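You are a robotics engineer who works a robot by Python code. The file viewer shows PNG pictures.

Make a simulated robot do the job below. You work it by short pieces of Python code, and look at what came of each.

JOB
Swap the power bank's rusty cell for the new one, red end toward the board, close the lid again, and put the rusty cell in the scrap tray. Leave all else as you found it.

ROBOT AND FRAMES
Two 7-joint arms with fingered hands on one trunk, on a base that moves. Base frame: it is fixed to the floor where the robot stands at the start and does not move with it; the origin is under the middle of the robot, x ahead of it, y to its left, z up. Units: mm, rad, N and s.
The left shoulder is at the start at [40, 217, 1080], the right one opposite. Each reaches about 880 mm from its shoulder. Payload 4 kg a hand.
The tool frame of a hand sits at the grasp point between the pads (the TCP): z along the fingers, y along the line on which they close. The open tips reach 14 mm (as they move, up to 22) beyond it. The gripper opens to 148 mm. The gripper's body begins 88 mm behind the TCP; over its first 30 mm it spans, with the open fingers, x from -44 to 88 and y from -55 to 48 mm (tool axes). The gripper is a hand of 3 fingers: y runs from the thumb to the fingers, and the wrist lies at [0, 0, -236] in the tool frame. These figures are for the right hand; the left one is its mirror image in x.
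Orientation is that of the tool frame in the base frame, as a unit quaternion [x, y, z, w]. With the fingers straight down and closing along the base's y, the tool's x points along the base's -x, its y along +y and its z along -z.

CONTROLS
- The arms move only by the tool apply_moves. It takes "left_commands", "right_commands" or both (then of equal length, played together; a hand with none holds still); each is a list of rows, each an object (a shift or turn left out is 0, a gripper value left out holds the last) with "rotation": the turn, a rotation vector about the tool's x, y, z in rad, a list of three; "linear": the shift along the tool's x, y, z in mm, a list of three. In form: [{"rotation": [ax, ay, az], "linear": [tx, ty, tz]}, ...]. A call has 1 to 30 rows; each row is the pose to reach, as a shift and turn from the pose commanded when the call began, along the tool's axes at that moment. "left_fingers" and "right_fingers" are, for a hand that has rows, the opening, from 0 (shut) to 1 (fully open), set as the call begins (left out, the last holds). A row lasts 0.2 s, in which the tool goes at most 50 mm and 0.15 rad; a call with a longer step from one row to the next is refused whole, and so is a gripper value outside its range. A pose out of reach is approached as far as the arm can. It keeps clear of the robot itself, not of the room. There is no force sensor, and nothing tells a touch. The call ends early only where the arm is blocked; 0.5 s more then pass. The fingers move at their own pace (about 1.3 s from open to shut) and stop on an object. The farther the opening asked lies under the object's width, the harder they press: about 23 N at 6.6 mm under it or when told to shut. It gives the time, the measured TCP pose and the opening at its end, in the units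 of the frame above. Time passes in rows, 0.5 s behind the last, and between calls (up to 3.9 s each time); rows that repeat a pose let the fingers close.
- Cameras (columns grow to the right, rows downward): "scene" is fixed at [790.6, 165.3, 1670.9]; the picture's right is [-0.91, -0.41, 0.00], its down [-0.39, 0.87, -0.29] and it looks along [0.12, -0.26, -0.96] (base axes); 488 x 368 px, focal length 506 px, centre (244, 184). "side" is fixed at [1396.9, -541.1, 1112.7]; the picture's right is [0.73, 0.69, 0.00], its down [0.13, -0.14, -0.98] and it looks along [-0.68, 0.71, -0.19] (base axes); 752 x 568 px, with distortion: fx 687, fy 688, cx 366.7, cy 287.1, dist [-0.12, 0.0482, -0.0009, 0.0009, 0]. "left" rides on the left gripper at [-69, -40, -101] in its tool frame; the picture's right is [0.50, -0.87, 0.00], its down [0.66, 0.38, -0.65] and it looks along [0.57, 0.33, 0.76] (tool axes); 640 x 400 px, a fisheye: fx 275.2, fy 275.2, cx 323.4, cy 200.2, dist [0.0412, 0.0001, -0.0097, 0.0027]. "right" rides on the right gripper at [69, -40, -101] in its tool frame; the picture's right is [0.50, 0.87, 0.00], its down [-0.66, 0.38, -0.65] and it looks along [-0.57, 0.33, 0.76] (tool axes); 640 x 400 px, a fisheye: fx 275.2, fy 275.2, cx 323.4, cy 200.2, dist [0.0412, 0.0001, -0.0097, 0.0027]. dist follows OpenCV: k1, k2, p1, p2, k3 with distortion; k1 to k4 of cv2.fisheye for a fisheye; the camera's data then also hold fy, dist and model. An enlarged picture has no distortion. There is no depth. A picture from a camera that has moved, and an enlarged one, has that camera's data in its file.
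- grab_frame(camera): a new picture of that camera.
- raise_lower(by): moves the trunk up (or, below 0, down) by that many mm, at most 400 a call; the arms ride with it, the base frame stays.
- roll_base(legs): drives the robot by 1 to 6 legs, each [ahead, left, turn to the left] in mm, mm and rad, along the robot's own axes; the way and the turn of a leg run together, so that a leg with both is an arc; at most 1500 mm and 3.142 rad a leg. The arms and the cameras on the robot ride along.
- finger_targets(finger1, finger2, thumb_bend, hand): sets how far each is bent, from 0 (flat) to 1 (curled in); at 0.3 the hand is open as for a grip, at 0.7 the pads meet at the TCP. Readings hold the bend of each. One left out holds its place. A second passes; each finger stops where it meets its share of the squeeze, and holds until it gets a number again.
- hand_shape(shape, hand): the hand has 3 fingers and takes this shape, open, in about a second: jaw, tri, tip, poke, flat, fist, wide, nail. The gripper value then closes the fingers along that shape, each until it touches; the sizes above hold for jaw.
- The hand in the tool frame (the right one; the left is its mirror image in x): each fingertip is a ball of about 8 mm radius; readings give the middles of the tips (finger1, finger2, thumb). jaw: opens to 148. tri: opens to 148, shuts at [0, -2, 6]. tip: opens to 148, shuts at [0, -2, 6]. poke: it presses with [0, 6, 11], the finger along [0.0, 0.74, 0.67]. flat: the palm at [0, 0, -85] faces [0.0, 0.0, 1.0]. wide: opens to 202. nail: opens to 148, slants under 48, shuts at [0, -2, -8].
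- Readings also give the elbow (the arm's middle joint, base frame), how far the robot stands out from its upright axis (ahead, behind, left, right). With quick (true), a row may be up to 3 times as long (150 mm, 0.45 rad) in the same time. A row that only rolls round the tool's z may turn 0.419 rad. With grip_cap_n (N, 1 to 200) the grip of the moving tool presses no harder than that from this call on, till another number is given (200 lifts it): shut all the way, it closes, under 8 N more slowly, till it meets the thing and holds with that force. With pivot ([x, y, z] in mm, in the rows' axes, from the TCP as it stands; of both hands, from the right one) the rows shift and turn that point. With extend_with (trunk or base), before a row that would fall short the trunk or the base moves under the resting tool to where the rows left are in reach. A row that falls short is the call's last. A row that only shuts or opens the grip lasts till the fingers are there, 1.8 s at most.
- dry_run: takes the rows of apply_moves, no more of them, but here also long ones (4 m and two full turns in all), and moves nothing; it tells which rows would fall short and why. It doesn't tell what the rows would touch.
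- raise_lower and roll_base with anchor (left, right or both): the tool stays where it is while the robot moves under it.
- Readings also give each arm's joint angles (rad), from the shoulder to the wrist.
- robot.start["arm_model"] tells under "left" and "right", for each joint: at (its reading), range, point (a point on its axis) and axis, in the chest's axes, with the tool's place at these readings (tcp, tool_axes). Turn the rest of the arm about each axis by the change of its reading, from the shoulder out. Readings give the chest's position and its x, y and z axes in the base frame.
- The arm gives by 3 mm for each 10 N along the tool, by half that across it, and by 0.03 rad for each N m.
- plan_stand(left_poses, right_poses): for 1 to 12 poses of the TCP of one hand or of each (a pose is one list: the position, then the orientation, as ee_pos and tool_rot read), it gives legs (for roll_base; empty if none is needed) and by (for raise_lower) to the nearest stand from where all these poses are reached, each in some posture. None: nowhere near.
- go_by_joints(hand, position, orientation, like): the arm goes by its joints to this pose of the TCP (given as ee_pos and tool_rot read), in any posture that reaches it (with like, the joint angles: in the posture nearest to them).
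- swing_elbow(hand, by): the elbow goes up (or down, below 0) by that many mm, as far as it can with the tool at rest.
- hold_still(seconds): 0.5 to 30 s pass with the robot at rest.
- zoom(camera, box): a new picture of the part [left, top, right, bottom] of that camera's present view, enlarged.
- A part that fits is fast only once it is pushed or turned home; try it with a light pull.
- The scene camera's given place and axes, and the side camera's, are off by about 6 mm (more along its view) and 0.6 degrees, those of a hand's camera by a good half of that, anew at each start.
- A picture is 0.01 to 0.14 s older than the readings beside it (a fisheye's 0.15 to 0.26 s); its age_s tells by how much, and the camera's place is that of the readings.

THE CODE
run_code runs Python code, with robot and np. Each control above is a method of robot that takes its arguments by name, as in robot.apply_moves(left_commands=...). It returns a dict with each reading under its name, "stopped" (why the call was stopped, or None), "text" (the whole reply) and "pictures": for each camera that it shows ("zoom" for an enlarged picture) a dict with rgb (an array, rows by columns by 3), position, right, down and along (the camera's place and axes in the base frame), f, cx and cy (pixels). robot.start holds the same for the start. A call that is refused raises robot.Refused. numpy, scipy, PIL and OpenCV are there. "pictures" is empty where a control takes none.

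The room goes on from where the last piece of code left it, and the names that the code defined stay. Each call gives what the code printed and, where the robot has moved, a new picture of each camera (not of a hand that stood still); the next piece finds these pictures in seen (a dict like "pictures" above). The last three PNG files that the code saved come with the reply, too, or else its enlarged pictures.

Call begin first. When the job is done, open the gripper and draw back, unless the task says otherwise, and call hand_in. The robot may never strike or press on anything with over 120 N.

Request:
begin()

```text
The code runs in /workdir/runs/start0.
time_s: 0.0
left_ee_pos: [529.6, 281.4, 986.5]
left_tool_rot: [0.0, 1.0, 0.002, 0.003]
left_grip_width: 147.7
left_shape: jaw
left_bend: [0.3, 0.3, 0.3]
left_fingertips: [[-70.8, 41.3, 6.1], [71.3, 40.2, 5.5], [-0.3, -81.7, 5.8]]
left_joint angles: [1.962, 0.773, -1.667, 1.639, -2.058, 2.143, -1.442]
left_elbow: [300.9, 450.4, 1185.6]
right_ee_pos: [411.4, -188.9, 1062.8]
right_tool_rot: [0.002, 1.0, -0.004, 0.003]
right_grip_width: 148.1
right_shape: jaw
right_bend: [0.3, 0.3, 0.3]
right_fingertips: [[70.5, 41.8, 5.8], [-70.3, 40.8, 5.8], [0.1, -82.4, 6.2]]
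right_joint angles: [1.965, 0.78, -1.319, 1.997, -2.035, 2.438, 1.969]
right_elbow: [294.2, -453.7, 1194.9]
trunk travel left (down, up): [-250.0, 256.0]
robot x, y, heading: [-0.5, 1.8, -0.001]
stands out: [623.0, 275.0, 540.0, 502.0]
chest position: [22.7, 18.4, 1082.2]
chest axes: [[0.9997, -0.0004, -0.023], [0.0, 0.9999, -0.0172], [0.023, 0.0172, 0.9996]]
at 0 s; pictures: scene, right, left, side
```

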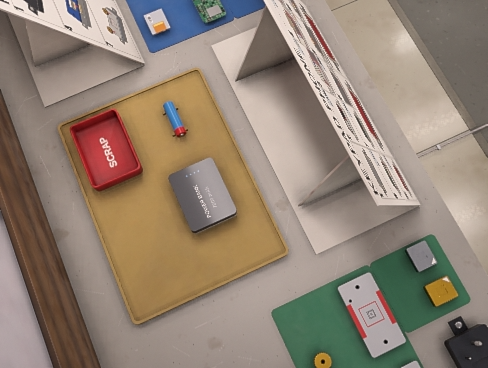

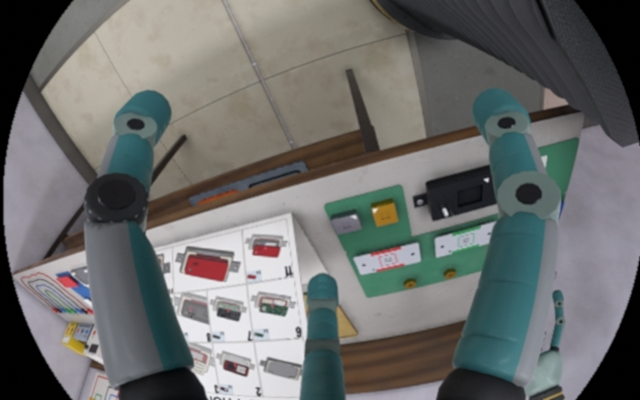

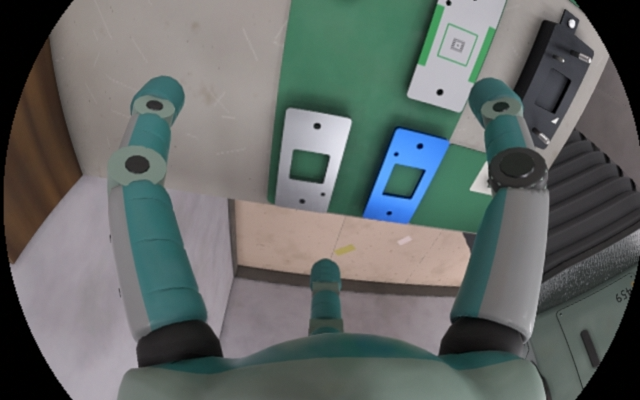

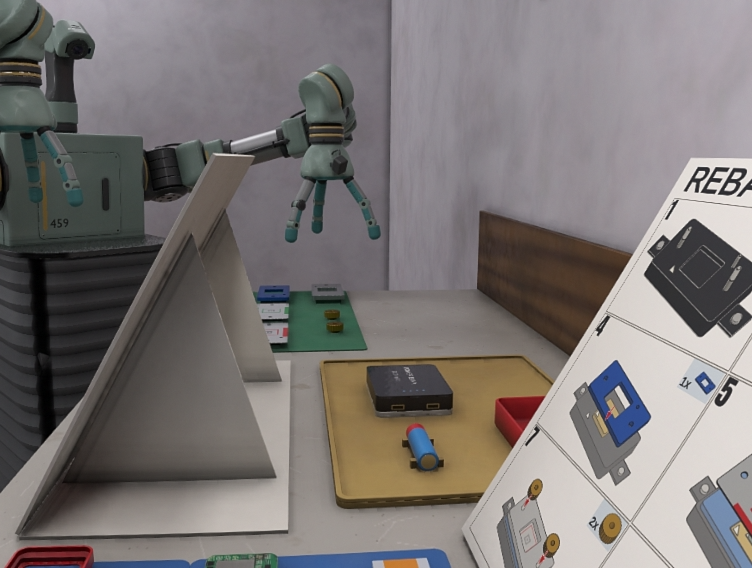

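```python
from PIL import Image
import json
print({k:v for k,v in robot.start.items() if k not in ('pictures','text')})
def save(p,name,s=1):
    im=Image.fromarray(p['rgb'] if isinstance(p,dict) else p)
    if s!=1: im=im.resize((int(im.width*s),int(im.height*s)),Image.LANCZOS)
    im.save(name)
z1=robot.zoom(camera='scene',box=[150,140,260,250])['pictures']['zoom']
save(z1,'z1.png')
z2=robot.zoom(camera='side',box=[345,345,475,480])['pictures']['zoom']
save(z2,'z2.png')
z3=robot.zoom(camera='scene',box=[50,60,230,210])['pictures']['zoom']
save(z3,'z3.png')
for z in (z1,z2,z3): print({k:(v if k!='rgb' else v.shape) for k,v in z.items()})
```

```text
{'stopped': None, 'time_s': 0.0, 'left_ee_pos': [529.6, 281.4, 986.5], 'left_tool_rot': [0.0, 1.0, 0.002, 0.003], 'left_grip_width': 147.7, 'left_shape': 'jaw', 'left_bend': [0.3, 0.3, 0.3], 'left_fingertips': [[-70.8, 41.3, 6.1], [71.3, 40.2, 5.5], [-0.3, -81.7, 5.8]], 'left_joint angles': [1.962, 0.773, -1.667, 1.639, -2.058, 2.143, -1.442], 'left_elbow': [300.9, 450.4, 1185.6], 'right_ee_pos': [411.4, -188.9, 1062.8], 'right_tool_rot': [0.002, 1.0, -0.004, 0.003], 'right_grip_width': 148.1, 'right_shape': 'jaw', 'right_bend': [0.3, 0.3, 0.3], 'right_fingertips': [[70.5, 41.8, 5.8], [-70.3, 40.8, 5.8], [0.1, -82.4, 6.2]], 'right_joint angles': [1.965, 0.78, -1.319, 1.997, -2.035, 2.438, 1.969], 'right_elbow': [294.2, -453.7, 1194.9], 'trunk travel left (down, up)': [-250.0, 256.0], 'robot x, y, heading': [-0.5, 1.8, -0.001], 'stands out': [623.0, 275.0, 540.0, 502.0], 'chest position': [22.7, 18.4, 1082.2], 'chest axes': [[0.9997, -0.0004, -0.023], [0.0, 0.9999, -0.0172], [0.023, 0.0172, 0.9996]], 'arm_model': {'left': {'at': [1.96088, 0.77283, -1.66679, 1.63886, -2.05844, 2.14344, -1.44077], 'range': [[-1.15192, 2.96706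], [-0.40143, 2.56563], [-2.56563, 2.56563], [0.03491, 2.51327], [-2.86234, 2.86234], [-2.86234, 2.86234], [-3.00197, 3.00197]], 'point': [[15.1, 127.8, 1.2], [15.1, 198.0, 2.4], [86.9, 273.9, 35.2], [274.8, 429.7, 117.1], [351.8, 381.4, 140.5], [470.6, 237.6, 170.4], [473.4, 239.8, 115.5]], 'axis': [[0.0004, -0.9999, -0.0172], [-0.4015, -0.0159, 0.9157], [-0.6554, -0.6934, -0.2994], [0.3383, 0.0849, -0.9372], [-0.6291, 0.7611, -0.1581], [0.0835, 0.8382, 0.539], [-0.0508, -0.0399, 0.9979]], 'slides': [False, False, False, False, False, False, False], 'tcp': [482.6, 247.0, -64.8], 'tool_axes': [[-0.9987, -0.0017, -0.0509], [-0.0037, 0.9992, 0.0398], [0.0508, 0.0399, -0.9979]]}, 'right': {'at': [1.96576, 0.78034, -1.31929, 1.99666, -2.0347, 2.43857, 1.96803], 'range': [[-1.15192, 2.96706], [-0.40143, 2.56563], [-2.56563, 2.56563], [0.03491, 2.51327], [-2.86234, 2.86234], [-2.86234, 2.86234], [-3.00197, 3.00197]], 'point': [[15.3, -164.9, -3.9], [15.3, -235.1, -5.1], [86.5, -312.7, 25.2], [268.3, -473.3, 111.3], [310.9, -403.2, 156.9], [349.9, -231.0, 224.1], [352.7, -229.6, 169.1]], 'axis': [[0.0004, -0.9999, -0.0172], [0.4059, 0.0159, -0.9138], [0.6498, -0.7081, 0.2763], [-0.553, -0.191, 0.811], [0.2064, 0.9116, 0.3555], [-0.3076, 0.8119, -0.4962], [0.0504, 0.0249, -0.9984]], 'slides': [False, False, False, False, False, False, False], 'tcp': [361.8, -225.1, -11.3], 'tool_axes': [[-0.9987, 0.0034, -0.0503], [0.0021, 0.9997, 0.025], [0.0504, 0.0249, -0.9984]]}}}
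{'position': array([ 790.6,  165.3, 1670.9]), 'right': array([-0.9114, -0.4115,  0.    ]), 'down': array([-0.3938,  0.8721, -0.2907]), 'along': array([ 0.1196, -0.2649, -0.9568]), 'f': 1691.2, 'cx': 374.5, 'cy': 147.2, 'age_s': 0.049, 'rgb': (368, 488, 3)}
{'position': array([1396.9, -541.1, 1112.7]), 'right': array([0.7259, 0.6878, 0.    ]), 'down': array([ 0.1292, -0.1363, -0.9822]), 'along': array([-0.6755,  0.713 , -0.1878]), 'f': 2840.2, 'cx': 194.7, 'cy': -239.4, 'age_s': 0.03, 'rgb': (567, 752, 3)}
{'position': array([ 790.6,  165.3, 1670.9]), 'right': array([-0.9114, -0.4115,  0.    ]), 'down': array([-0.3938,  0.8721, -0.2907]), 'along': array([ 0.1196, -0.2649, -0.9568]), 'f': 1240.2, 'cx': 499.1, 'cy': 304.2, 'age_s': 0.049, 'rgb': (368, 488, 3)}
at 0 s; pictures: z1.png, z2.png, z3.png
```

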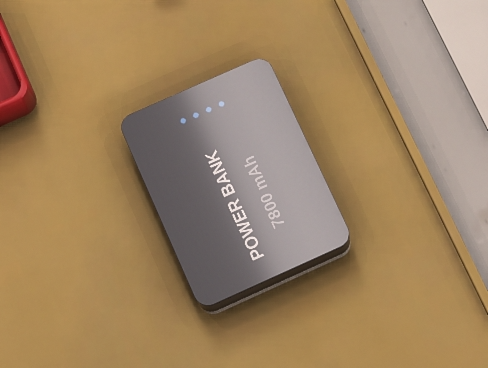

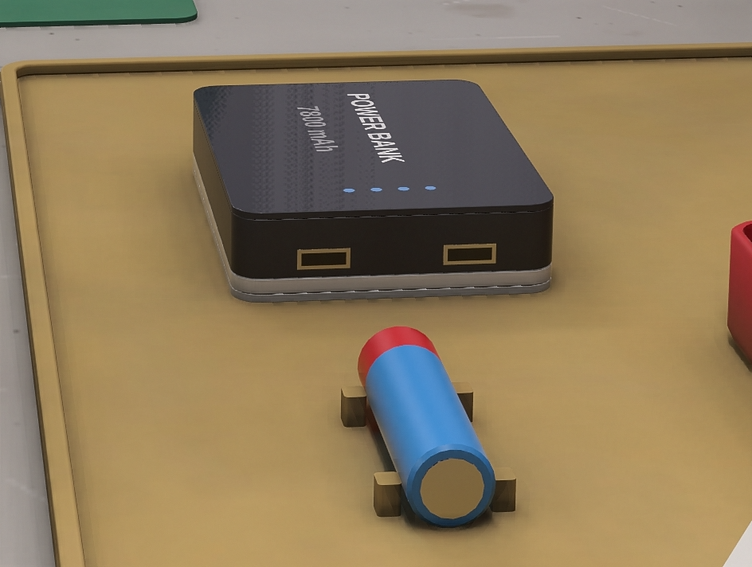

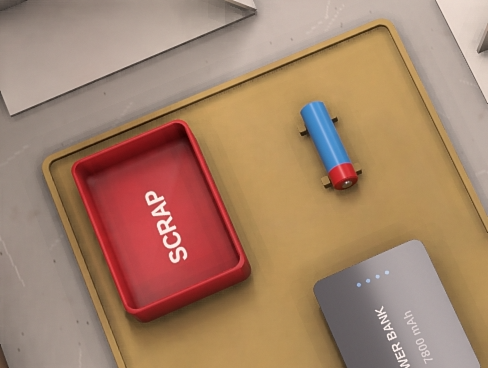

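```python
import cv2
from scipy.spatial.transform import Rotation as Rot
np.set_printoptions(precision=2,suppress=True,linewidth=160)
def ray(p,u,v):
    f=p['f']; fy=p.get('fy',f)
    K=np.array([[f,0,p['cx']],[0,fy,p['cy']],[0,0,1.]])
    d=p.get('dist',None)
    pt=np.array([[[u,v]]],float)
    if d is None or not np.any(d):
        x=(u-p['cx'])/f; y=(v-p['cy'])/fy; z=1
    elif 'fish' in str(p.get('model','')):
        xd=(u-p['cx'])/f; yd=(v-p['cy'])/fy; td=np.hypot(xd,yd); t=td
        for i in range(30):
            t=t-(t*(1+d[0]*t**2+d[1]*t**4+d[2]*t**6+d[3]*t**8)-td)/(1+3*d[0]*t**2+5*d[1]*t**4+7*d[2]*t**6+9*d[3]*t**8)
        s=np.sin(t)/max(td,1e-9); x=xd*s;y=yd*s;z=np.cos(t)
    else:
        x,y=cv2.undistortPoints(pt,K,np.array(d,float))[0,0]; z=1
    r=x*np.array(p['right'])+y*np.array(p['down'])+z*np.array(p['along'])
    return np.array(p['position'],float),r/np.linalg.norm(r)
def proj(p,P):
    P=np.atleast_2d(np.array(P,float))-np.array(p['position'])
    c=np.stack([P@np.array(p['right']),P@np.array(p['down']),P@np.array(p['along'])],1)
    f=p['f']; fy=p.get('fy',f); d=p.get('dist',None)
    if d is None or not np.any(d):
        x=c[:,0]/c[:,2];y=c[:,1]/c[:,2]
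    elif 'fish' in str(p.get('model','')):
        r=np.hypot(c[:,0],c[:,1]); t=np.arctan2(r,c[:,2]); td=t*(1+d[0]*t**2+d[1]*t**4+d[2]*t**6+d[3]*t**8)
        x=c[:,0]/r*td;y=c[:,1]/r*td
    else:
        o,_=cv2.projectPoints(c,np.zeros(3),np.zeros(3),np.eye(3),np.array(d,float)); x=o[:,0,0];y=o[:,0,1]
    return np.stack([x*f+p['cx'],y*fy+p['cy']],1)
def onz(p,u,v,z):
    o,r=ray(p,u,v); return o+r*(z-o[2])/r[2]
def tri(*obs):
    A=np.zeros((3,3));b=np.zeros(3);rs=[]
    for p,u,v in obs:
        o,r=ray(p,u,v); M=np.eye(3)-np.outer(r,r); A+=M;b+=M@o; rs.append((o,M))
    X=np.linalg.solve(A,b)
    return X,np.array([np.linalg.norm(M@(X-o)) for o,M in rs])
S=robot.start['pictures']
print({k:(v if k!='rgb' else v.shape) for k,v in S['right'].items()})
print({k:(v if k!='rgb' else v.shape) for k,v in S['side'].items()})
print('led1',tri((z1,183,121),(z2,430,188)))
print('led4',tri((z1,221,104),(z2,348,190)))
for n,(u,v) in dict(a=(117,115),b=(266,56),c=(354,243),d=(204,310)).items():
    print(n,onz(z1,u,v,850))
print('matcorner',tri((S['scene'],287,256),(S['side'],321,361)), tri((S['scene'],197,68),(S['side'],337,503)), tri((S['scene'],134,324),(S['side'],524,357)))
print('card base',tri((S['scene'],316,253),(S['side'],290,362)), tri((S['scene'],212,45),(S['side'],288,531)))
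za=robot.zoom(camera='side',box=[0,130,400,560])['pictures']['zoom']; save(za,'z1.png')
zb=robot.zoom(camera='scene',box=[200,0,440,260])['pictures']['zoom']; save(zb,'z2.png')
save(S['scene'],'z3.png',2.5)
```

```text
{'position': array([ 341.6, -227. , 1162. ]), 'right': array([-0.5 ,  0.87, -0.01]), 'down': array([0.65, 0.38, 0.65]), 'along': array([ 0.57,  0.32, -0.76]), 'f': 275.2, 'cx': 323.4, 'cy': 200.2, 'fy': 275.2, 'dist': array([ 0.04,  0.  , -0.01,  0.  ]), 'model': 'fisheye', 'age_s': 0.199, 'rgb': (400, 640, 3)}
{'position': array([1396.9, -541.1, 1112.7]), 'right': array([0.73, 0.69, 0.  ]), 'down': array([ 0.13, -0.14, -0.98]), 'along': array([-0.68,  0.71, -0.19]), 'f': 687.0, 'cx': 366.7, 'cy': 287.1, 'fy': 688.0, 'dist': array([-0.12,  0.05, -0.  ,  0.  ,  0.  ]), 'model': 'radial', 'age_s': 0.03, 'rgb': (568, 752, 3)}
led1 (array([982.87, -25.19, 880.74]), array([2.99, 2.99]))
led4 (array([969.66, -40.56, 881.04]), array([3.09, 3.09]))
a [1020.03  -23.56  850.  ]
b [964.45 -83.75 850.  ]
c [881.98 -12.25 850.  ]
d [935.29  49.05 850.  ]
matcorner (array([780.29,  23.44, 858.42]), array([1.57, 1.57])) (array([1060.2 , -221.11,  861.48]), array([2.31, 2.31])) (array([956.33, 218.38, 856.55]), array([2.05, 2.05]))
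card base (array([741.33,   1.21, 854.32]), array([4.6, 4.6])) (array([1058.7 , -272.44,  860.  ]), array([6.23, 6.23]))
at 0 s; pictures: z1.png, z2.png, z3.png
```

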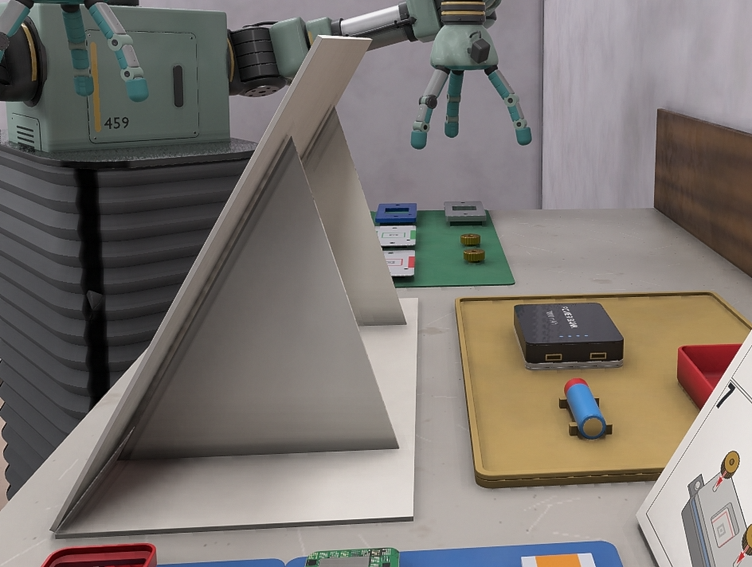

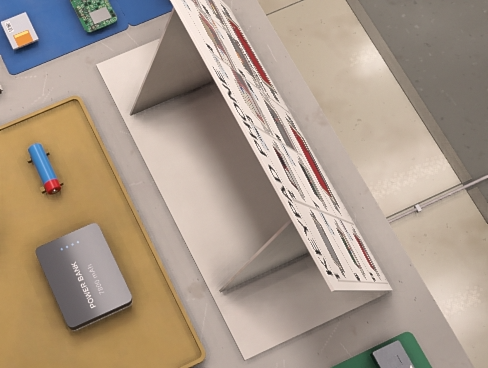

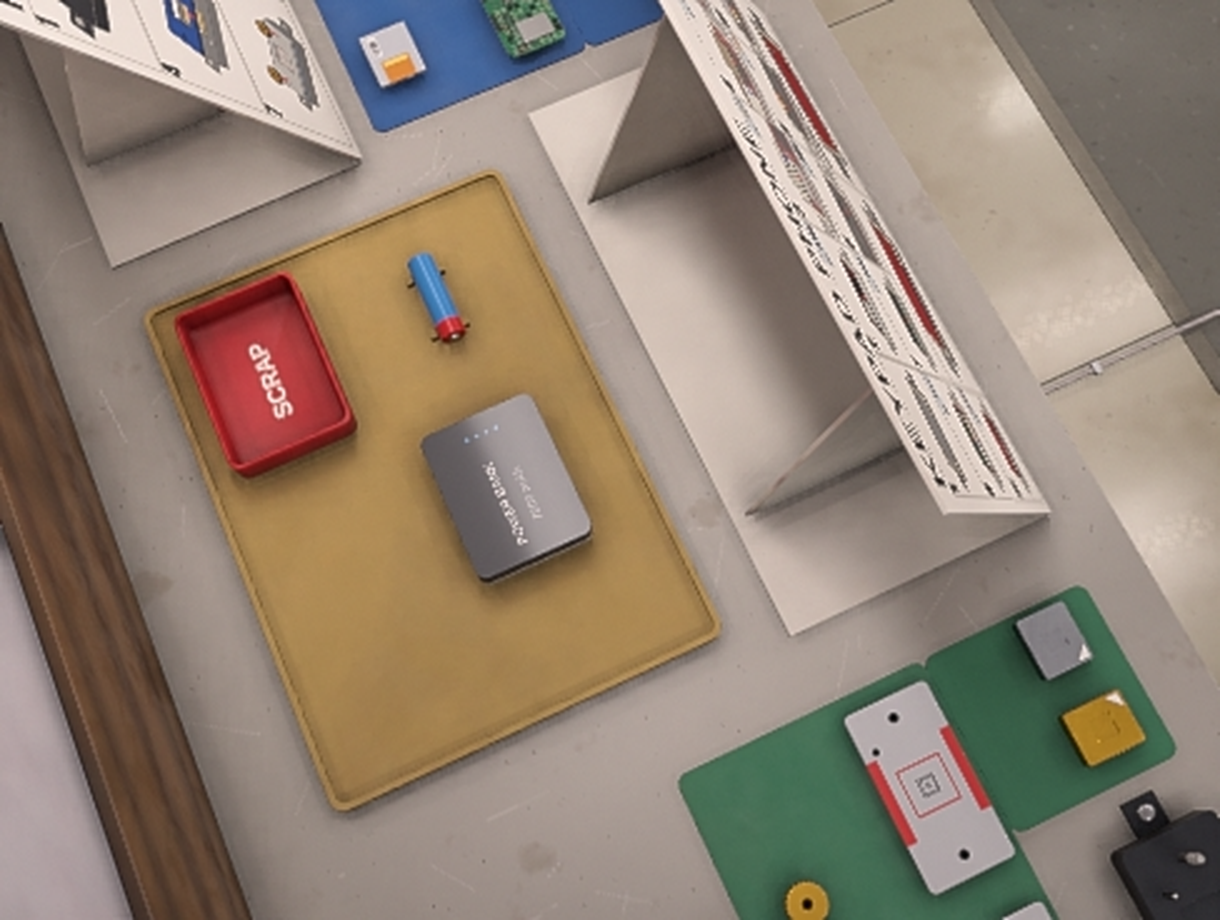

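```python
sc=S['scene']; sd=S['side']
ang=np.radians(48.9)
W=np.array([np.cos(ang),np.sin(ang),0]); U=np.array([np.sin(ang),-np.cos(ang),0])
def T(P): P=np.array(P); return np.array([P@U,P@W,P[2]])
def show(n,P): print(n,np.round(P,1),'uw',np.round(T(P),1))
X,e=tri((sc,378,205),(sd,253,156)); show('card top left',X); print(e)
for n,(u,v) in dict(cardfront=(419,205),edge1=(331,2),edge2=(487,255),edge3=(425,155),cardbaseL=(316,253),cardbaseR=(212,45),card2a=(144,64),card2b=(45,106),
   mat1=(287,256),mat2=(197,68),mat3=(134,324),mat4=(57,124),green=(272,311),green2=(435,235),back1=(0,90),back2=(100,366)).items():
    show(n,onz(sc,u,v,855))
for n,(u,v) in dict(a=(117,115),b=(266,56),c=(354,243),d=(204,310)).items():
    show(n,onz(z1,u,v,881))
for n,(u,v) in dict(t1=(71,165),t2=(186,119),t3=(251,268),t4=(133,316)).items():
    show(n,onz(z3,u,v,880))
show('cell blue end',onz(z3,313,103,870));show('cell red end',onz(z3,345,182,867))
print(tri((z3,313,102),(z2,451,448)))
show('robot',np.array([0,0,0.]))
save(S['right'],'z1.png',2); save(S['left'],'z2.png',2)
```

```text
card top left [ 713.3  -25.6 1114.5] uw [ 554.4  449.6 1114.5]
[3.53 3.53]
cardfront [ 611.8 -147.2  855. ] uw [557.8 291.3 855. ]
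edge1 [ 890.7 -456.8  855. ] uw [971.5 241.3 855. ]
edge2 [ 484.9 -112.9  855. ] uw [439.6 233.6 855. ]
edge3 [ 630.8 -235.9  855. ] uw [630.4 236.9 855. ]
cardbaseL [738.2  -2.1 855. ] uw [557.7 483.7 855. ]
cardbaseR [1056.3 -280.1  855. ] uw [980.1 483.3 855. ]
card2a [1152.1 -193.6  855. ] uw [995.5 611.5 855. ]
card2b [1273.   -47.2  855. ] uw [990.3 801.3 855. ]
mat1 [779.1  21.7 855. ] uw [572.9 528.5 855. ]
mat2 [1060.7 -225.9  855. ] uw [947.8 527.1 855. ]
mat3 [954.9 217.4 855. ] uw [576.7 791.5 855. ]
mat4 [1236.   -25.9  855. ] uw [948.5 793.  855. ]
green [767. 111. 855.] uw [505.  587.8 855. ]
green2 [ 571.8 -109.7  855. ] uw [503.  293.2 855. ]
back1 [1362.5  -41.2  855. ] uw [1053.8  864.6  855. ]
back2 [973.1 293.1 855. ] uw [540.6 860.6 855. ]
a [1011.4  -16.4  881. ] uw [772.9 652.5 881. ]
b [957.9 -74.3 881. ] uw [770.7 573.7 881. ]
c [878.5  -5.5 881. ] uw [665.7 573.3 881. ]
d [929.8  53.4 881. ] uw [665.6 651.5 881. ]
t1 [1200.   -23.6  880. ] uw [919.8 771.1 880. ]
t2 [1144.3  -86.9  880. ] uw [919.4 686.8 880. ]
t3 [1052.    -8.2  880. ] uw [798.1 685.4 880. ]
t4 [1107.8   53.9  880. ] uw [799.4 768.9 880. ]
cell blue end [1072.6 -138.1  870. ] uw [899.1 601.  870. ]
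cell red end [1025.9  -94.3  867. ] uw [835.  603.3 867. ]
(array([1073.67, -133.48,  877.3 ]), array([4.21, 4.21]))
robot [0. 0. 0.] uw [0. 0. 0.]
at 0 s; pictures: z1.png, z2.png
```

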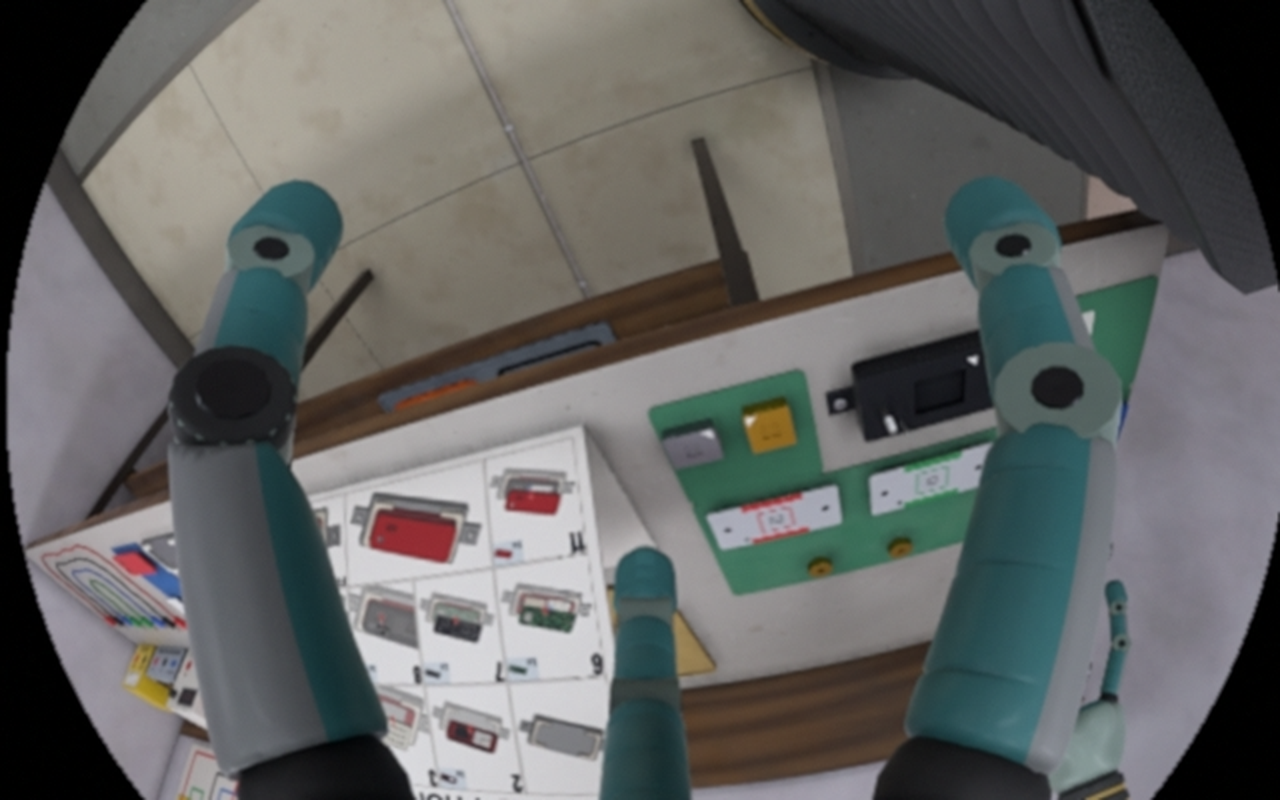

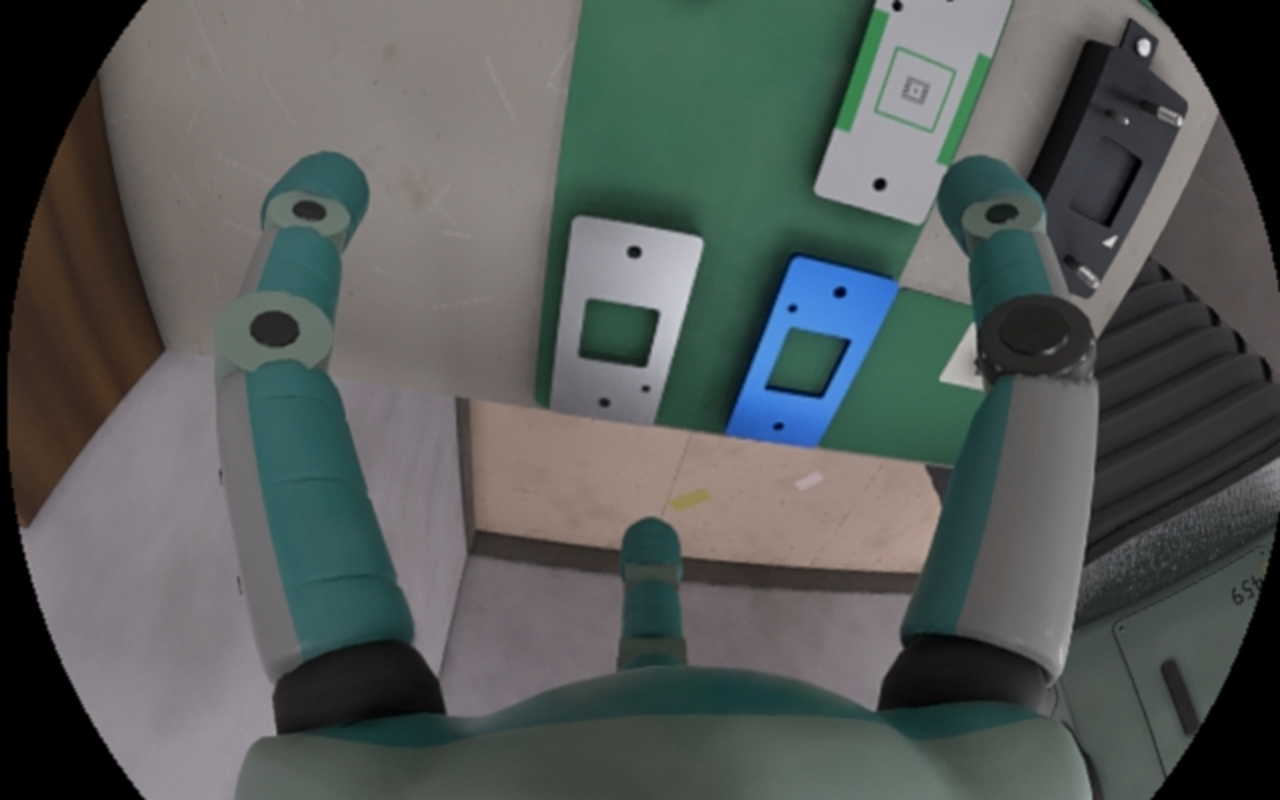

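```python
def B(u,w,z): return U*u+W*w+np.array([0,0,z])
def ortho(p,u0,u1,w0,w1,z,s,grid=100):
    us=np.arange(u0,u1,1/s); ws=np.arange(w1,w0,-1/s)
    uu,ww=np.meshgrid(us,ws)
    P=uu.reshape(-1,1)*U+ww.reshape(-1,1)*W+np.array([0,0,z])
    px=proj(p,P).astype(np.float32)
    im=cv2.remap(p['rgb'],px[:,0].reshape(uu.shape),px[:,1].reshape(uu.shape),cv2.INTER_CUBIC)
    im=np.ascontiguousarray(im)
    if grid:
        for g in np.arange(np.ceil(u0/grid)*grid,u1,grid):
            x=int(round((g-u0)*s)); cv2.line(im,(x,0),(x,8),(255,255,0),1); cv2.putText(im,str(int(g)),(x+2,20),0,0.4,(255,255,0),1)
            for h in np.arange(np.ceil(w0/grid)*grid,w1,grid):
                y=int(round((w1-h)*s)); cv2.circle(im,(x,y),1,(255,255,0),-1)
        for h in np.arange(np.ceil(w0/grid)*grid,w1,grid):
            y=int(round((w1-h)*s)); cv2.line(im,(0,y),(8,y),(255,255,0),1); cv2.putText(im,str(int(h)),(10,y+4),0,0.4,(255,255,0),1)
    return im
save(ortho(S['right'],-600,1800,-1000,800,0,0.4,200),'z1.png')
save(np.hstack([ortho(S['left'],-200,600,0,1000,855,0.7),ortho(S['right'],-100,1100,0,1000,855,0.7)]),'z2.png')
def quat_down(yaw):
    # yaw: direction (base frame angle) of tool y
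    y=np.array([np.cos(yaw),np.sin(yaw),0]); z=np.array([0,0,-1.]); x=np.cross(y,z)
    return Rot.from_matrix(np.stack([x,y,z],1)).as_quat()
for hand in ('left','right'):
  for yaw in (ang,ang+np.pi):
    q=quat_down(yaw)
    poses=[list(B(u,w,z))+list(q) for u,w,z in [(719,612,865),(867,602,865),(860,728,880),(719,612,980),(640,730,865)]]
    r=robot.plan_stand(**{hand+'_poses':poses}); print(hand,yaw,r['text'])
```

```text
left 0.8534660042252271 legs: [[525.0, -375.0, 0.0], [0.0, 0.0, -0.262]]
by: 0.0
left 3.9950586578150205 legs: [[525.0, -375.0, 0.0], [0.0, 0.0, -0.262]]
by: 0.0
right 0.8534660042252271 legs: [[450.0, -300.0, 0.0], [0.0, 0.0, 1.571]]
by: -100.0
right 3.9950586578150205 legs: [[450.0, -300.0, 0.0], [0.0, 0.0, 1.571]]
by: -100.0
at 0 s; pictures: scene, side, z1.png, z2.png
```

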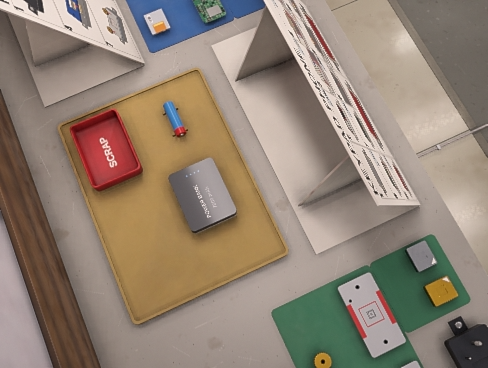

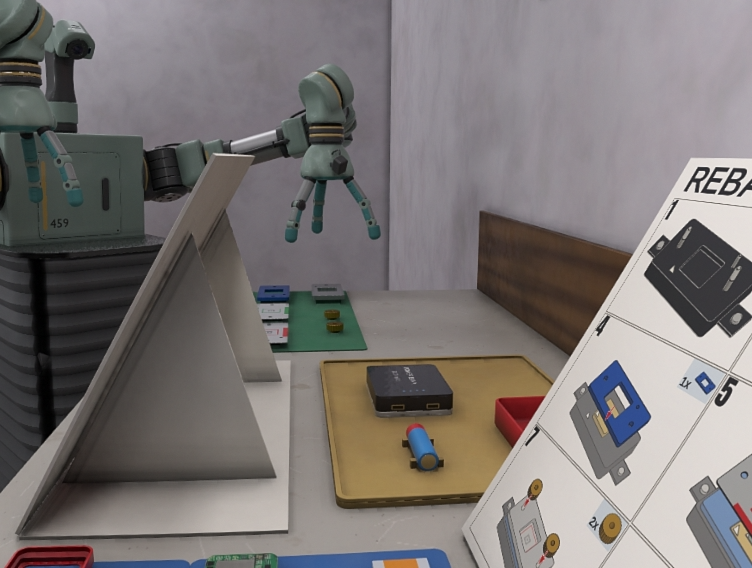

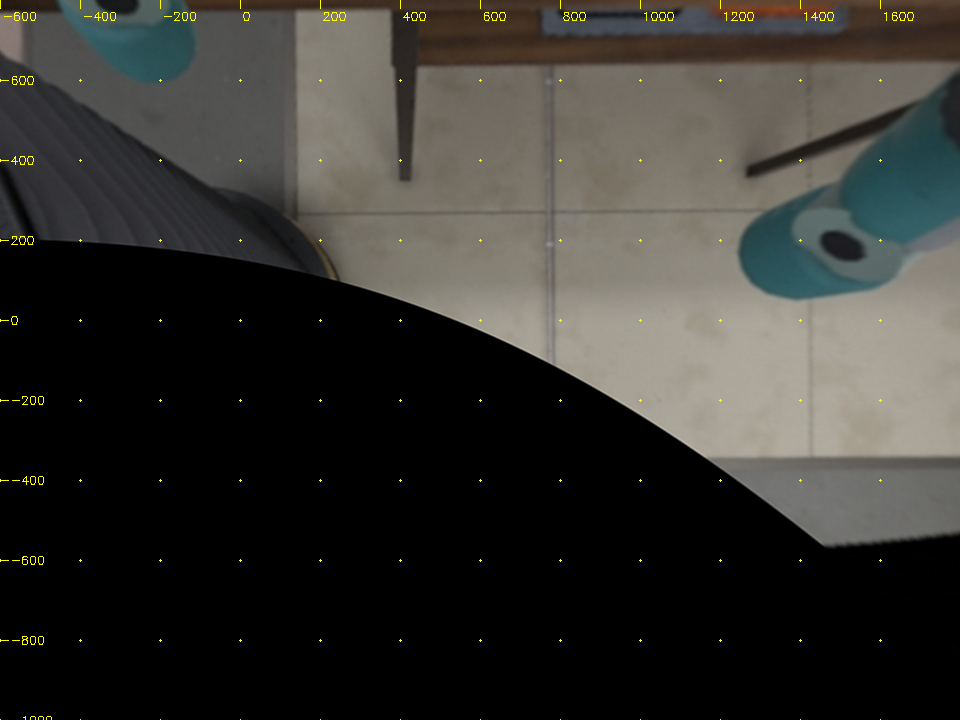

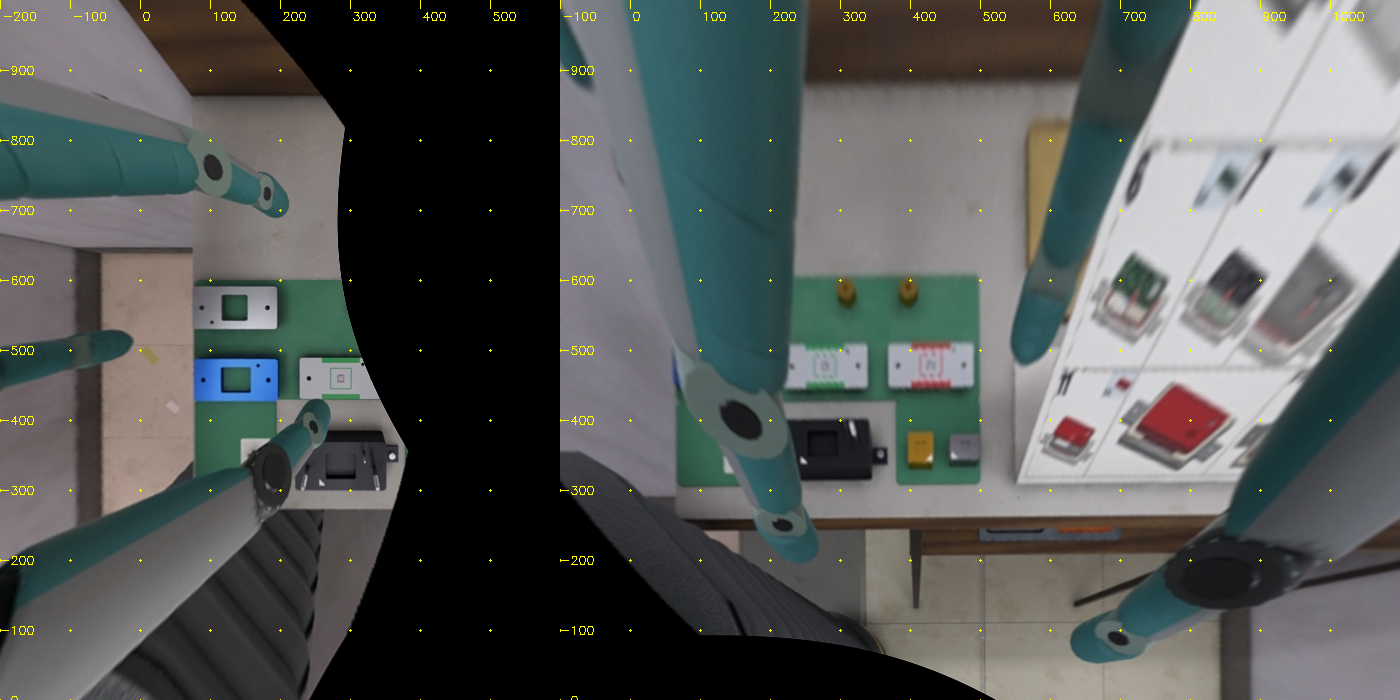

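```python
for n,(u,v) in dict(top_r=(164,240),line=(38,260),line2=(52,420),chest_r=(143,136),chest_l=(0,136)).items():
    o,r=ray(sd,u,v); h=r[:2]/np.linalg.norm(r[:2]); t=-(o[:2]@h); P=o+r*t/np.linalg.norm(r[:2]); print(n,P,np.linalg.norm(P[:2]))
AM=robot.start['arm_model']
def fk(hand,q):
    m=AM[hand]; R=np.eye(3); t=np.zeros(3); pts=[]
    for i in range(7):
        p=np.array(m['point'][i]); a=np.array(m['axis'][i]); a=a/np.linalg.norm(a)
        pts.append(R@p+t)
        Ri=Rot.from_rotvec(a*(q[i]-m['at'][i])).as_matrix()
        t=R@(p-Ri@p)+t; R=R@Ri
    pts.append(R@np.array(m['tcp'])+t)
    return np.array(pts),R@np.array(m['tool_axes']).T
def arm_pts(hand,r):
    p,Rm=fk(hand,r[hand+'_joint angles'])
    C=np.array(r['chest axes']).T
    return p@C.T+np.array(r['chest position']),C@Rm
for h in ('left','right'):
    p,Rm=arm_pts(h,robot.start); print(p, Rm)
    print(fk(h,np.zeros(7)))
za=robot.zoom(camera='side',box=[0,0,400,300])['pictures']['zoom']; save(za,'z1.png')
zb=robot.zoom(camera='side',box=[0,220,260,568])['pictures']['zoom']; save(zb,'z2.png')
```

```text
top_r [112.47 195.99 941.83] 225.97306946200456
line [ -9.55 -26.09 911.8 ] 27.785261201790338
line2 [-10.58 -29.09 568.84] 30.950476549762033
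chest_r [  92.61  169.89 1156.52] 193.49683260471141
chest_l [ -24.86  -76.   1158.9 ] 79.95923483145579
[[  37.82  146.2  1080.85]
 [  37.85  216.42 1080.85]
 [ 110.34  292.86 1110.75]
 [ 299.96  450.01 1185.81]
 [ 377.46  402.09 1208.33]
 [ 496.89  258.78 1238.06]
 [ 498.48  260.02 1183.08]
 [ 503.72  264.08 1002.52]] [[-1.   -0.    0.03]
 [-0.    1.    0.02]
 [-0.03  0.02 -1.  ]]
(array([[  15.1 ,  127.8 ,    1.2 ],
       [  15.05,  198.  ,    2.38],
       [  17.58,  199.84, -107.08],
       [  53.53,  204.21, -361.98],
       [  25.49,  205.72, -451.54],
       [  29.81,  208.98, -640.37],
       [  31.08,  209.92, -695.37],
       [  35.27,  213.  , -875.97]]), array([[-0.  ,  1.  ,  0.02],
       [ 1.  , -0.  ,  0.02],
       [ 0.02,  0.02, -1.  ]]))
[[  37.91 -146.56 1080.79]
 [  37.88 -216.77 1080.79]
 [ 109.8  -293.84 1110.73]
 [ 293.64 -452.95 1195.27]
 [ 337.25 -382.06 1238.64]
 [ 377.69 -208.7  1301.91]
 [ 379.24 -208.25 1246.84]
 [ 384.23 -206.85 1066.23]] [[-1.    0.    0.03]
 [ 0.    1.    0.01]
 [-0.03  0.01 -1.  ]]
(array([[  15.3 , -164.9 ,   -3.9 ],
       [  15.35, -235.1 ,   -5.08],
       [  17.89, -233.21, -114.63],
       [  53.79, -228.78, -369.48],
       [  25.78, -227.28, -459.04],
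       [  30.12, -224.  , -647.88],
       [  31.36, -223.07, -702.94],
       [  35.52, -219.94, -883.55]]), array([[-0.  ,  1.  ,  0.02],
       [ 1.  ,  0.  ,  0.02],
       [ 0.02,  0.02, -1.  ]]))
at 0 s; pictures: z1.png, z2.png
```

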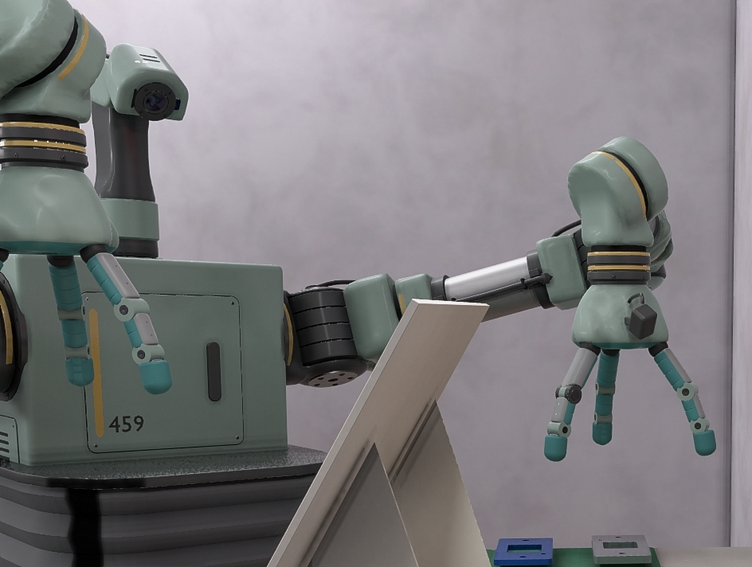

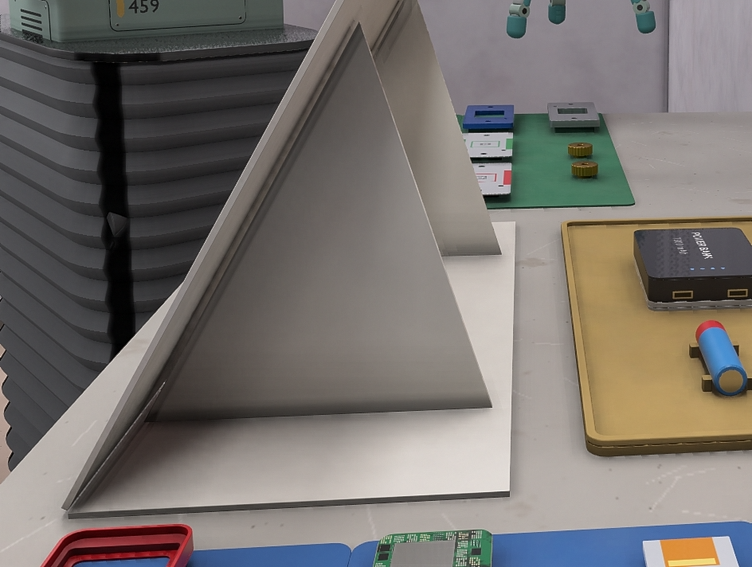

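```python
r=robot.hold_still(seconds=1)
print(r['text'])
for h in ('left','right'):
    p,Rm=arm_pts(h,r); print(p[-1],r[h+'_ee_pos'], proj(sd,p).round())
    print(proj(sd,r[h+'_ee_pos']))
def orthoxy(p,x0,x1,y0,y1,z,s,grid=100):
    global U,W
    U0,W0=U,W
    U=np.array([1.,0,0]);W=np.array([0,1.,0])
    im=ortho(p,x0,x1,y0,y1,z,s,grid)
    U,W=U0,W0
    return im
save(np.hstack([orthoxy(S['left'],-300,400,-400,400,940,0.7),orthoxy(S['right'],-300,400,-400,400,940,0.7),orthoxy(sd,-300,400,-400,400,940,0.7)]),'z1.png')
```

```text
time_s: 1.0
left_ee_pos: [527.1, 284.3, 985.9]
left_tool_rot: [-0.001, 1.0, 0.004, 0.002]
left_grip_width: 147.7
left_shape: jaw
left_bend: [0.3, 0.3, 0.3]
left_fingertips: [[-70.8, 41.3, 6.1], [71.3, 40.2, 5.5], [-0.3, -81.7, 5.8]]
left_joint angles: [1.962, 0.778, -1.669, 1.644, -2.059, 2.142, -1.442]
left_elbow: [299.7, 451.1, 1185.7]
right_ee_pos: [410.6, -189.2, 1060.0]
right_tool_rot: [0.003, 1.0, -0.007, 0.002]
right_grip_width: 148.1
right_shape: jaw
right_bend: [0.3, 0.3, 0.3]
right_fingertips: [[70.5, 41.8, 5.8], [-70.3, 40.8, 5.8], [0.1, -82.4, 6.2]]
right_joint angles: [1.963, 0.78, -1.319, 2.004, -2.037, 2.44, 1.974]
right_elbow: [296.2, -456.3, 1195.3]
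trunk travel left (down, up): [-250.0, 256.0]
robot x, y, heading: [-0.5, 1.8, -0.001]
stands out: [622.0, 275.0, 542.0, 502.0]
chest position: [22.9, 18.3, 1082.2]
chest axes: [[0.9997, -0.0004, -0.0231], [0.0, 0.9999, -0.0171], [0.0231, 0.0171, 0.9996]]
[ 502.99  265.79 1001.47] [527.1, 284.3, 985.9] [[122. 173.]
 [152. 172.]
 [200. 158.]
 [312. 121.]
 [321. 108.]
 [306.  82.]
 [308. 115.]
 [313. 221.]]
[[330.29 229.63]]
[ 383.19 -207.17 1064.67] [410.6, -189.2, 1060.0] [[ -25.  178.]
 [ -66.  180.]
 [-108.  164.]
 [-228.   97.]
 [-158.   62.]
 [  -8.   21.]
 [  -5.   62.]
 [   6.  195.]]
[[ 26.35 197.97]]
at 1 s; pictures: scene, side, z1.png
```

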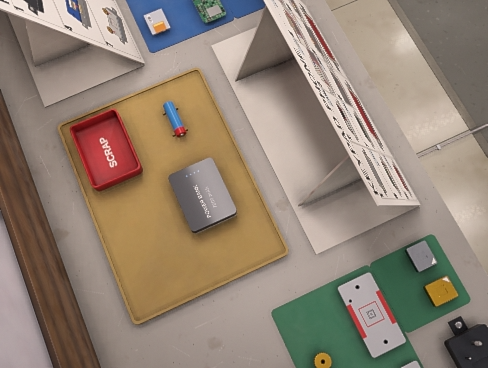

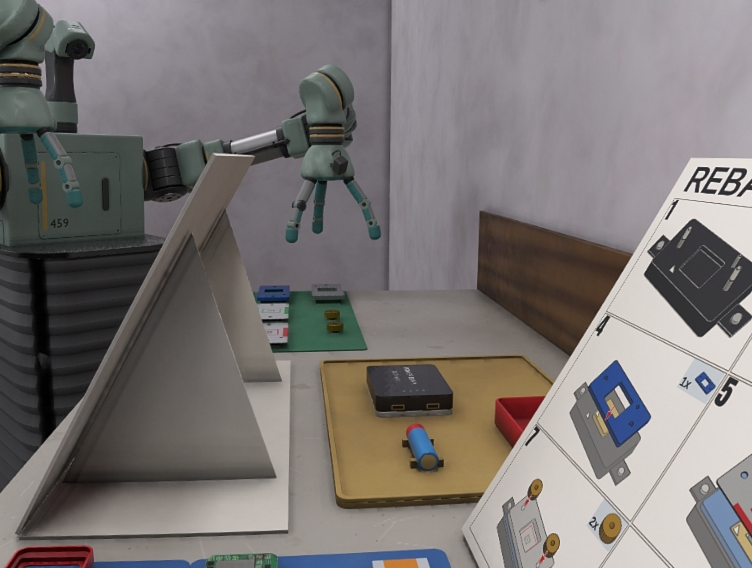

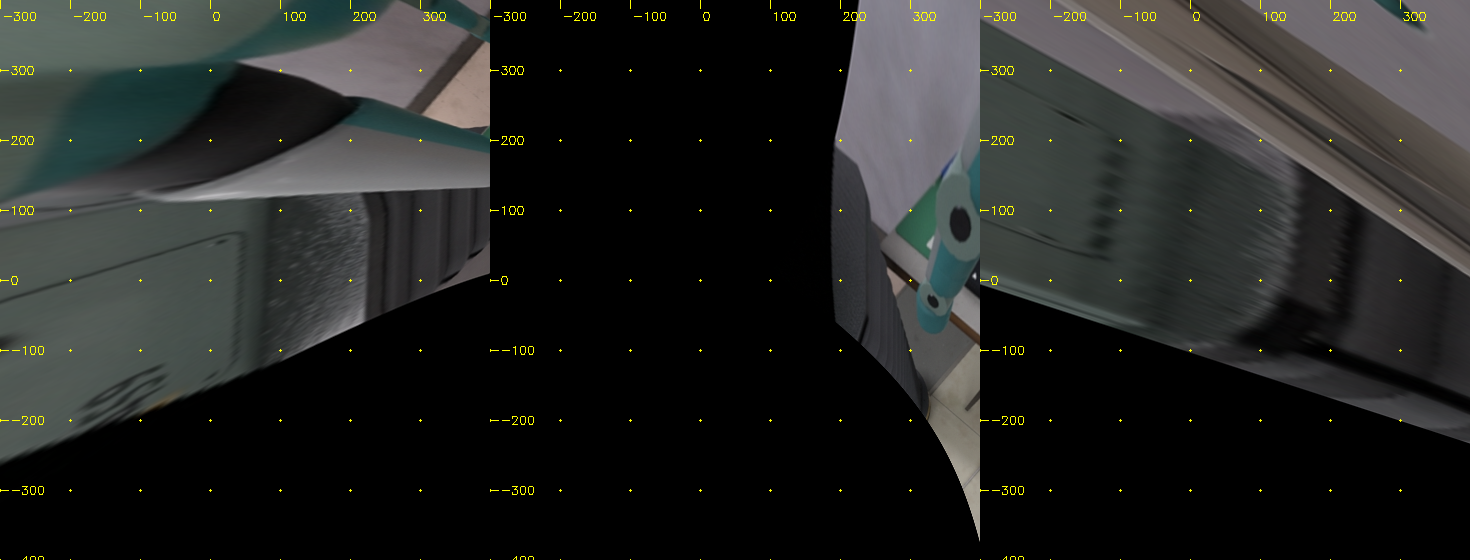

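```python
def rd(r,h='left'):
    print('t',r['time_s'],'stopped',r['stopped'],'| robot',r['robot x, y, heading'],'uw',T(list(r['robot x, y, heading'][:2])+[0])[:2],'trunk',r['trunk travel left (down, up)'])
    for hh in ([h] if h else ['left','right']):
        Rm=Rot.from_quat(r[hh+'_tool_rot']).as_matrix()
        print(hh,'tcp uwz',T(r[hh+'_ee_pos']),'y',np.round(T(Rm[:,1]),3).tolist(),'z',np.round(T(Rm[:,2]),3).tolist(),'grip',r[hh+'_grip_width'],'elbow',T(r[hh+'_elbow']),'q',r[hh+'_joint angles'])
r=robot.raise_lower(by=240); rd(r,None)
r=robot.roll_base(legs=[[-50*W[0],-50*W[1],0]]); rd(r,None)
print(r['text'])
```

```text
t 4.5 stopped None | robot [-0.5, 1.8, -0.001] uw [-1.56  1.03] trunk [-490.0, 16.0]
left tcp uwz [ 212.67  561.08 1225.  ] y [-0.66, 0.751, 0.006] z [0.001, 0.008, -1.0] grip 147.7 elbow [ -68.94  537.82 1421.4 ] q [1.958, 0.782, -1.656, 1.67, -2.061, 2.149, -1.419]
right tcp uwz [ 432.85  128.12 1299.1 ] y [-0.653, 0.757, -0.014] z [0.012, -0.008, -1.0] grip 148.1 elbow [ 522.01 -152.53 1434.3 ] q [1.967, 0.794, -1.318, 2.021, -2.03, 2.44, 1.979]
t 8.5 stopped stopped in leg 1: the robot was blocked (the scanner: something stands in the base's way); the commanded pose is now the measured one | robot [-20.1, -23.2, -0.001] uw [  0.1 -30.7] trunk [-489.0, 16.0]
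left tcp uwz [ 206.79  532.99 1225.1 ] y [-0.659, 0.752, 0.006] z [0.001, 0.008, -1.0] grip 147.7 elbow [ -75.3   507.99 1419.4 ] q [1.957, 0.787, -1.665, 1.653, -2.061, 2.143, -1.44]
right tcp uwz [ 431.27   96.61 1298.2 ] y [-0.651, 0.759, -0.024] z [0.02, -0.014, -1.0] grip 148.1 elbow [ 520.2  -179.06 1433.2 ] q [1.967, 0.782, -1.328, 2.011, -2.039, 2.44, 1.979]
time_s: 8.5
left_ee_pos: [506.2, 265.7, 1225.1]
left_tool_rot: [-0.001, 1.0, 0.003, 0.003]
left_grip_width: 147.7
left_shape: jaw
left_bend: [0.3, 0.3, 0.3]
left_fingertips: [[-70.8, 41.3, 6.1], [71.3, 40.2, 5.5], [-0.3, -81.7, 5.8]]
left_joint angles: [1.957, 0.787, -1.665, 1.653, -2.061, 2.143, -1.44]
left_elbow: [277.2, 432.3, 1419.4]
right_ee_pos: [388.5, -210.7, 1298.2]
right_tool_rot: [0.004, 1.0, -0.012, 0.003]
right_grip_width: 148.1
right_shape: jaw
right_bend: [0.3, 0.3, 0.3]
right_fingertips: [[70.5, 41.8, 5.8], [-70.3, 40.8, 5.8], [0.1, -82.4, 6.2]]
right_joint angles: [1.967, 0.782, -1.328, 2.011, -2.039, 2.44, 1.979]
right_elbow: [274.3, -476.9, 1433.2]
trunk travel left (down, up): [-489.0, 16.0]
robot x, y, heading: [-20.1, -23.2, -0.001]
stands out: [620.0, 275.0, 547.0, 500.0]
chest position: [5.1, -2.6, 1321.1]
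chest axes: [[0.9998, -0.0005, -0.0194], [0.0002, 0.9999, -0.0161], [0.0194, 0.0161, 0.9997]]
stopped in leg 1: the robot was blocked (the scanner: something stands in the base's way); the commanded pose is now the measured one
at 9 s; pictures: scene, right, left, side
```

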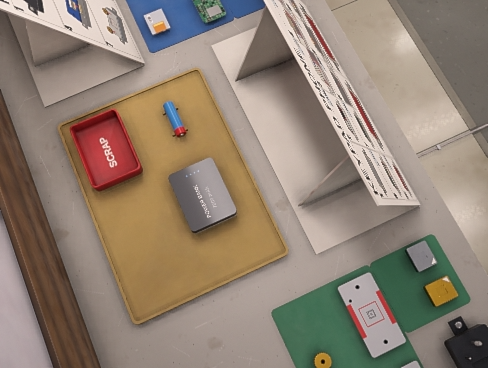

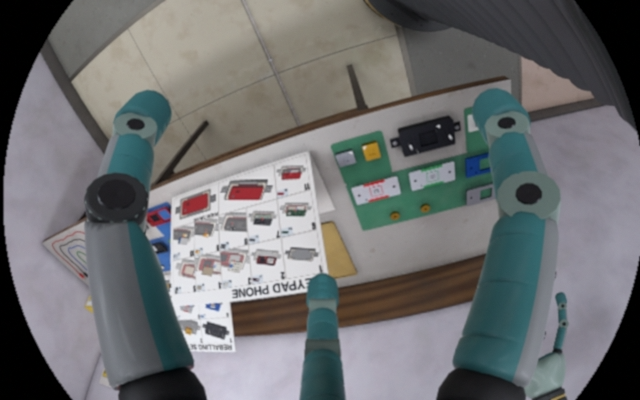

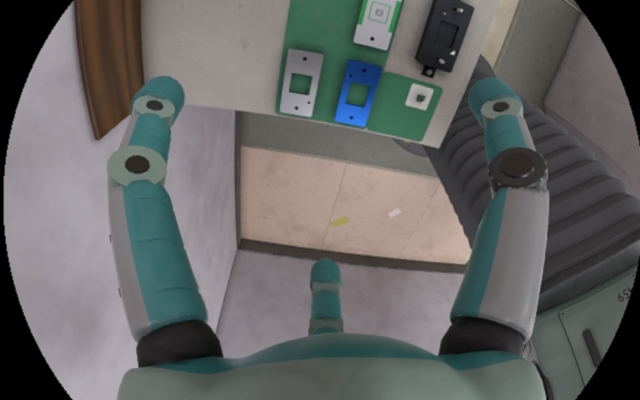

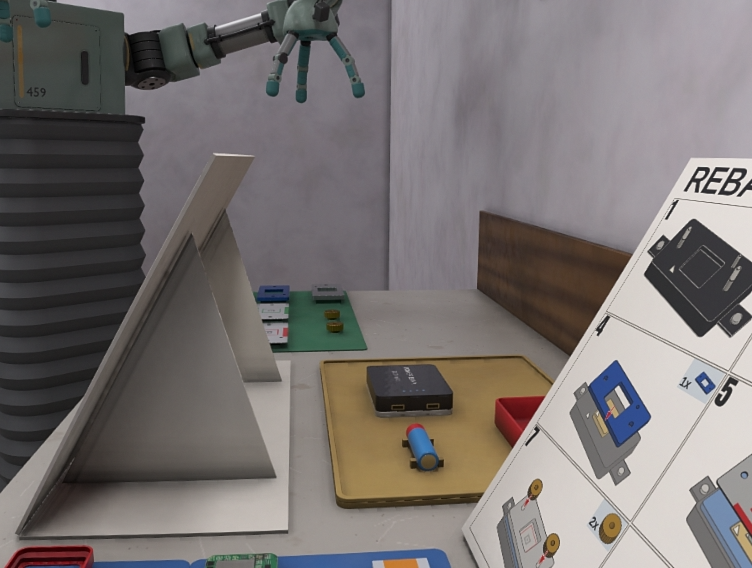

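```python
save(np.vstack([ortho(seen['right'],-1500,2200,-1000,1000,0,0.3,200),ortho(seen['left'],-1500,2200,-1000,1000,0,0.3,200)]),'z1.png')
save(seen['left'],'z2.png',2)
save(seen['right'],'z3.png',2)
for n,(u,v) in dict(a=(385,0),b=(488,145),c=(398,0),d=(488,120)).items(): show(n,onz(sc,u,v,0))
```

```text
a [  807.7 -1203.5     0. ] uw [1399.8 -375.9    0. ]
b [ 272.1 -783.9    0. ] uw [ 720.4 -411.9    0. ]
c [  761.7 -1224.3    -0. ] uw [1378.8 -421.8   -0. ]
d [ 299.4 -877.1    0. ] uw [ 802.2 -464.1    0. ]
at 9 s; pictures: z1.png, z2.png, z3.png
```

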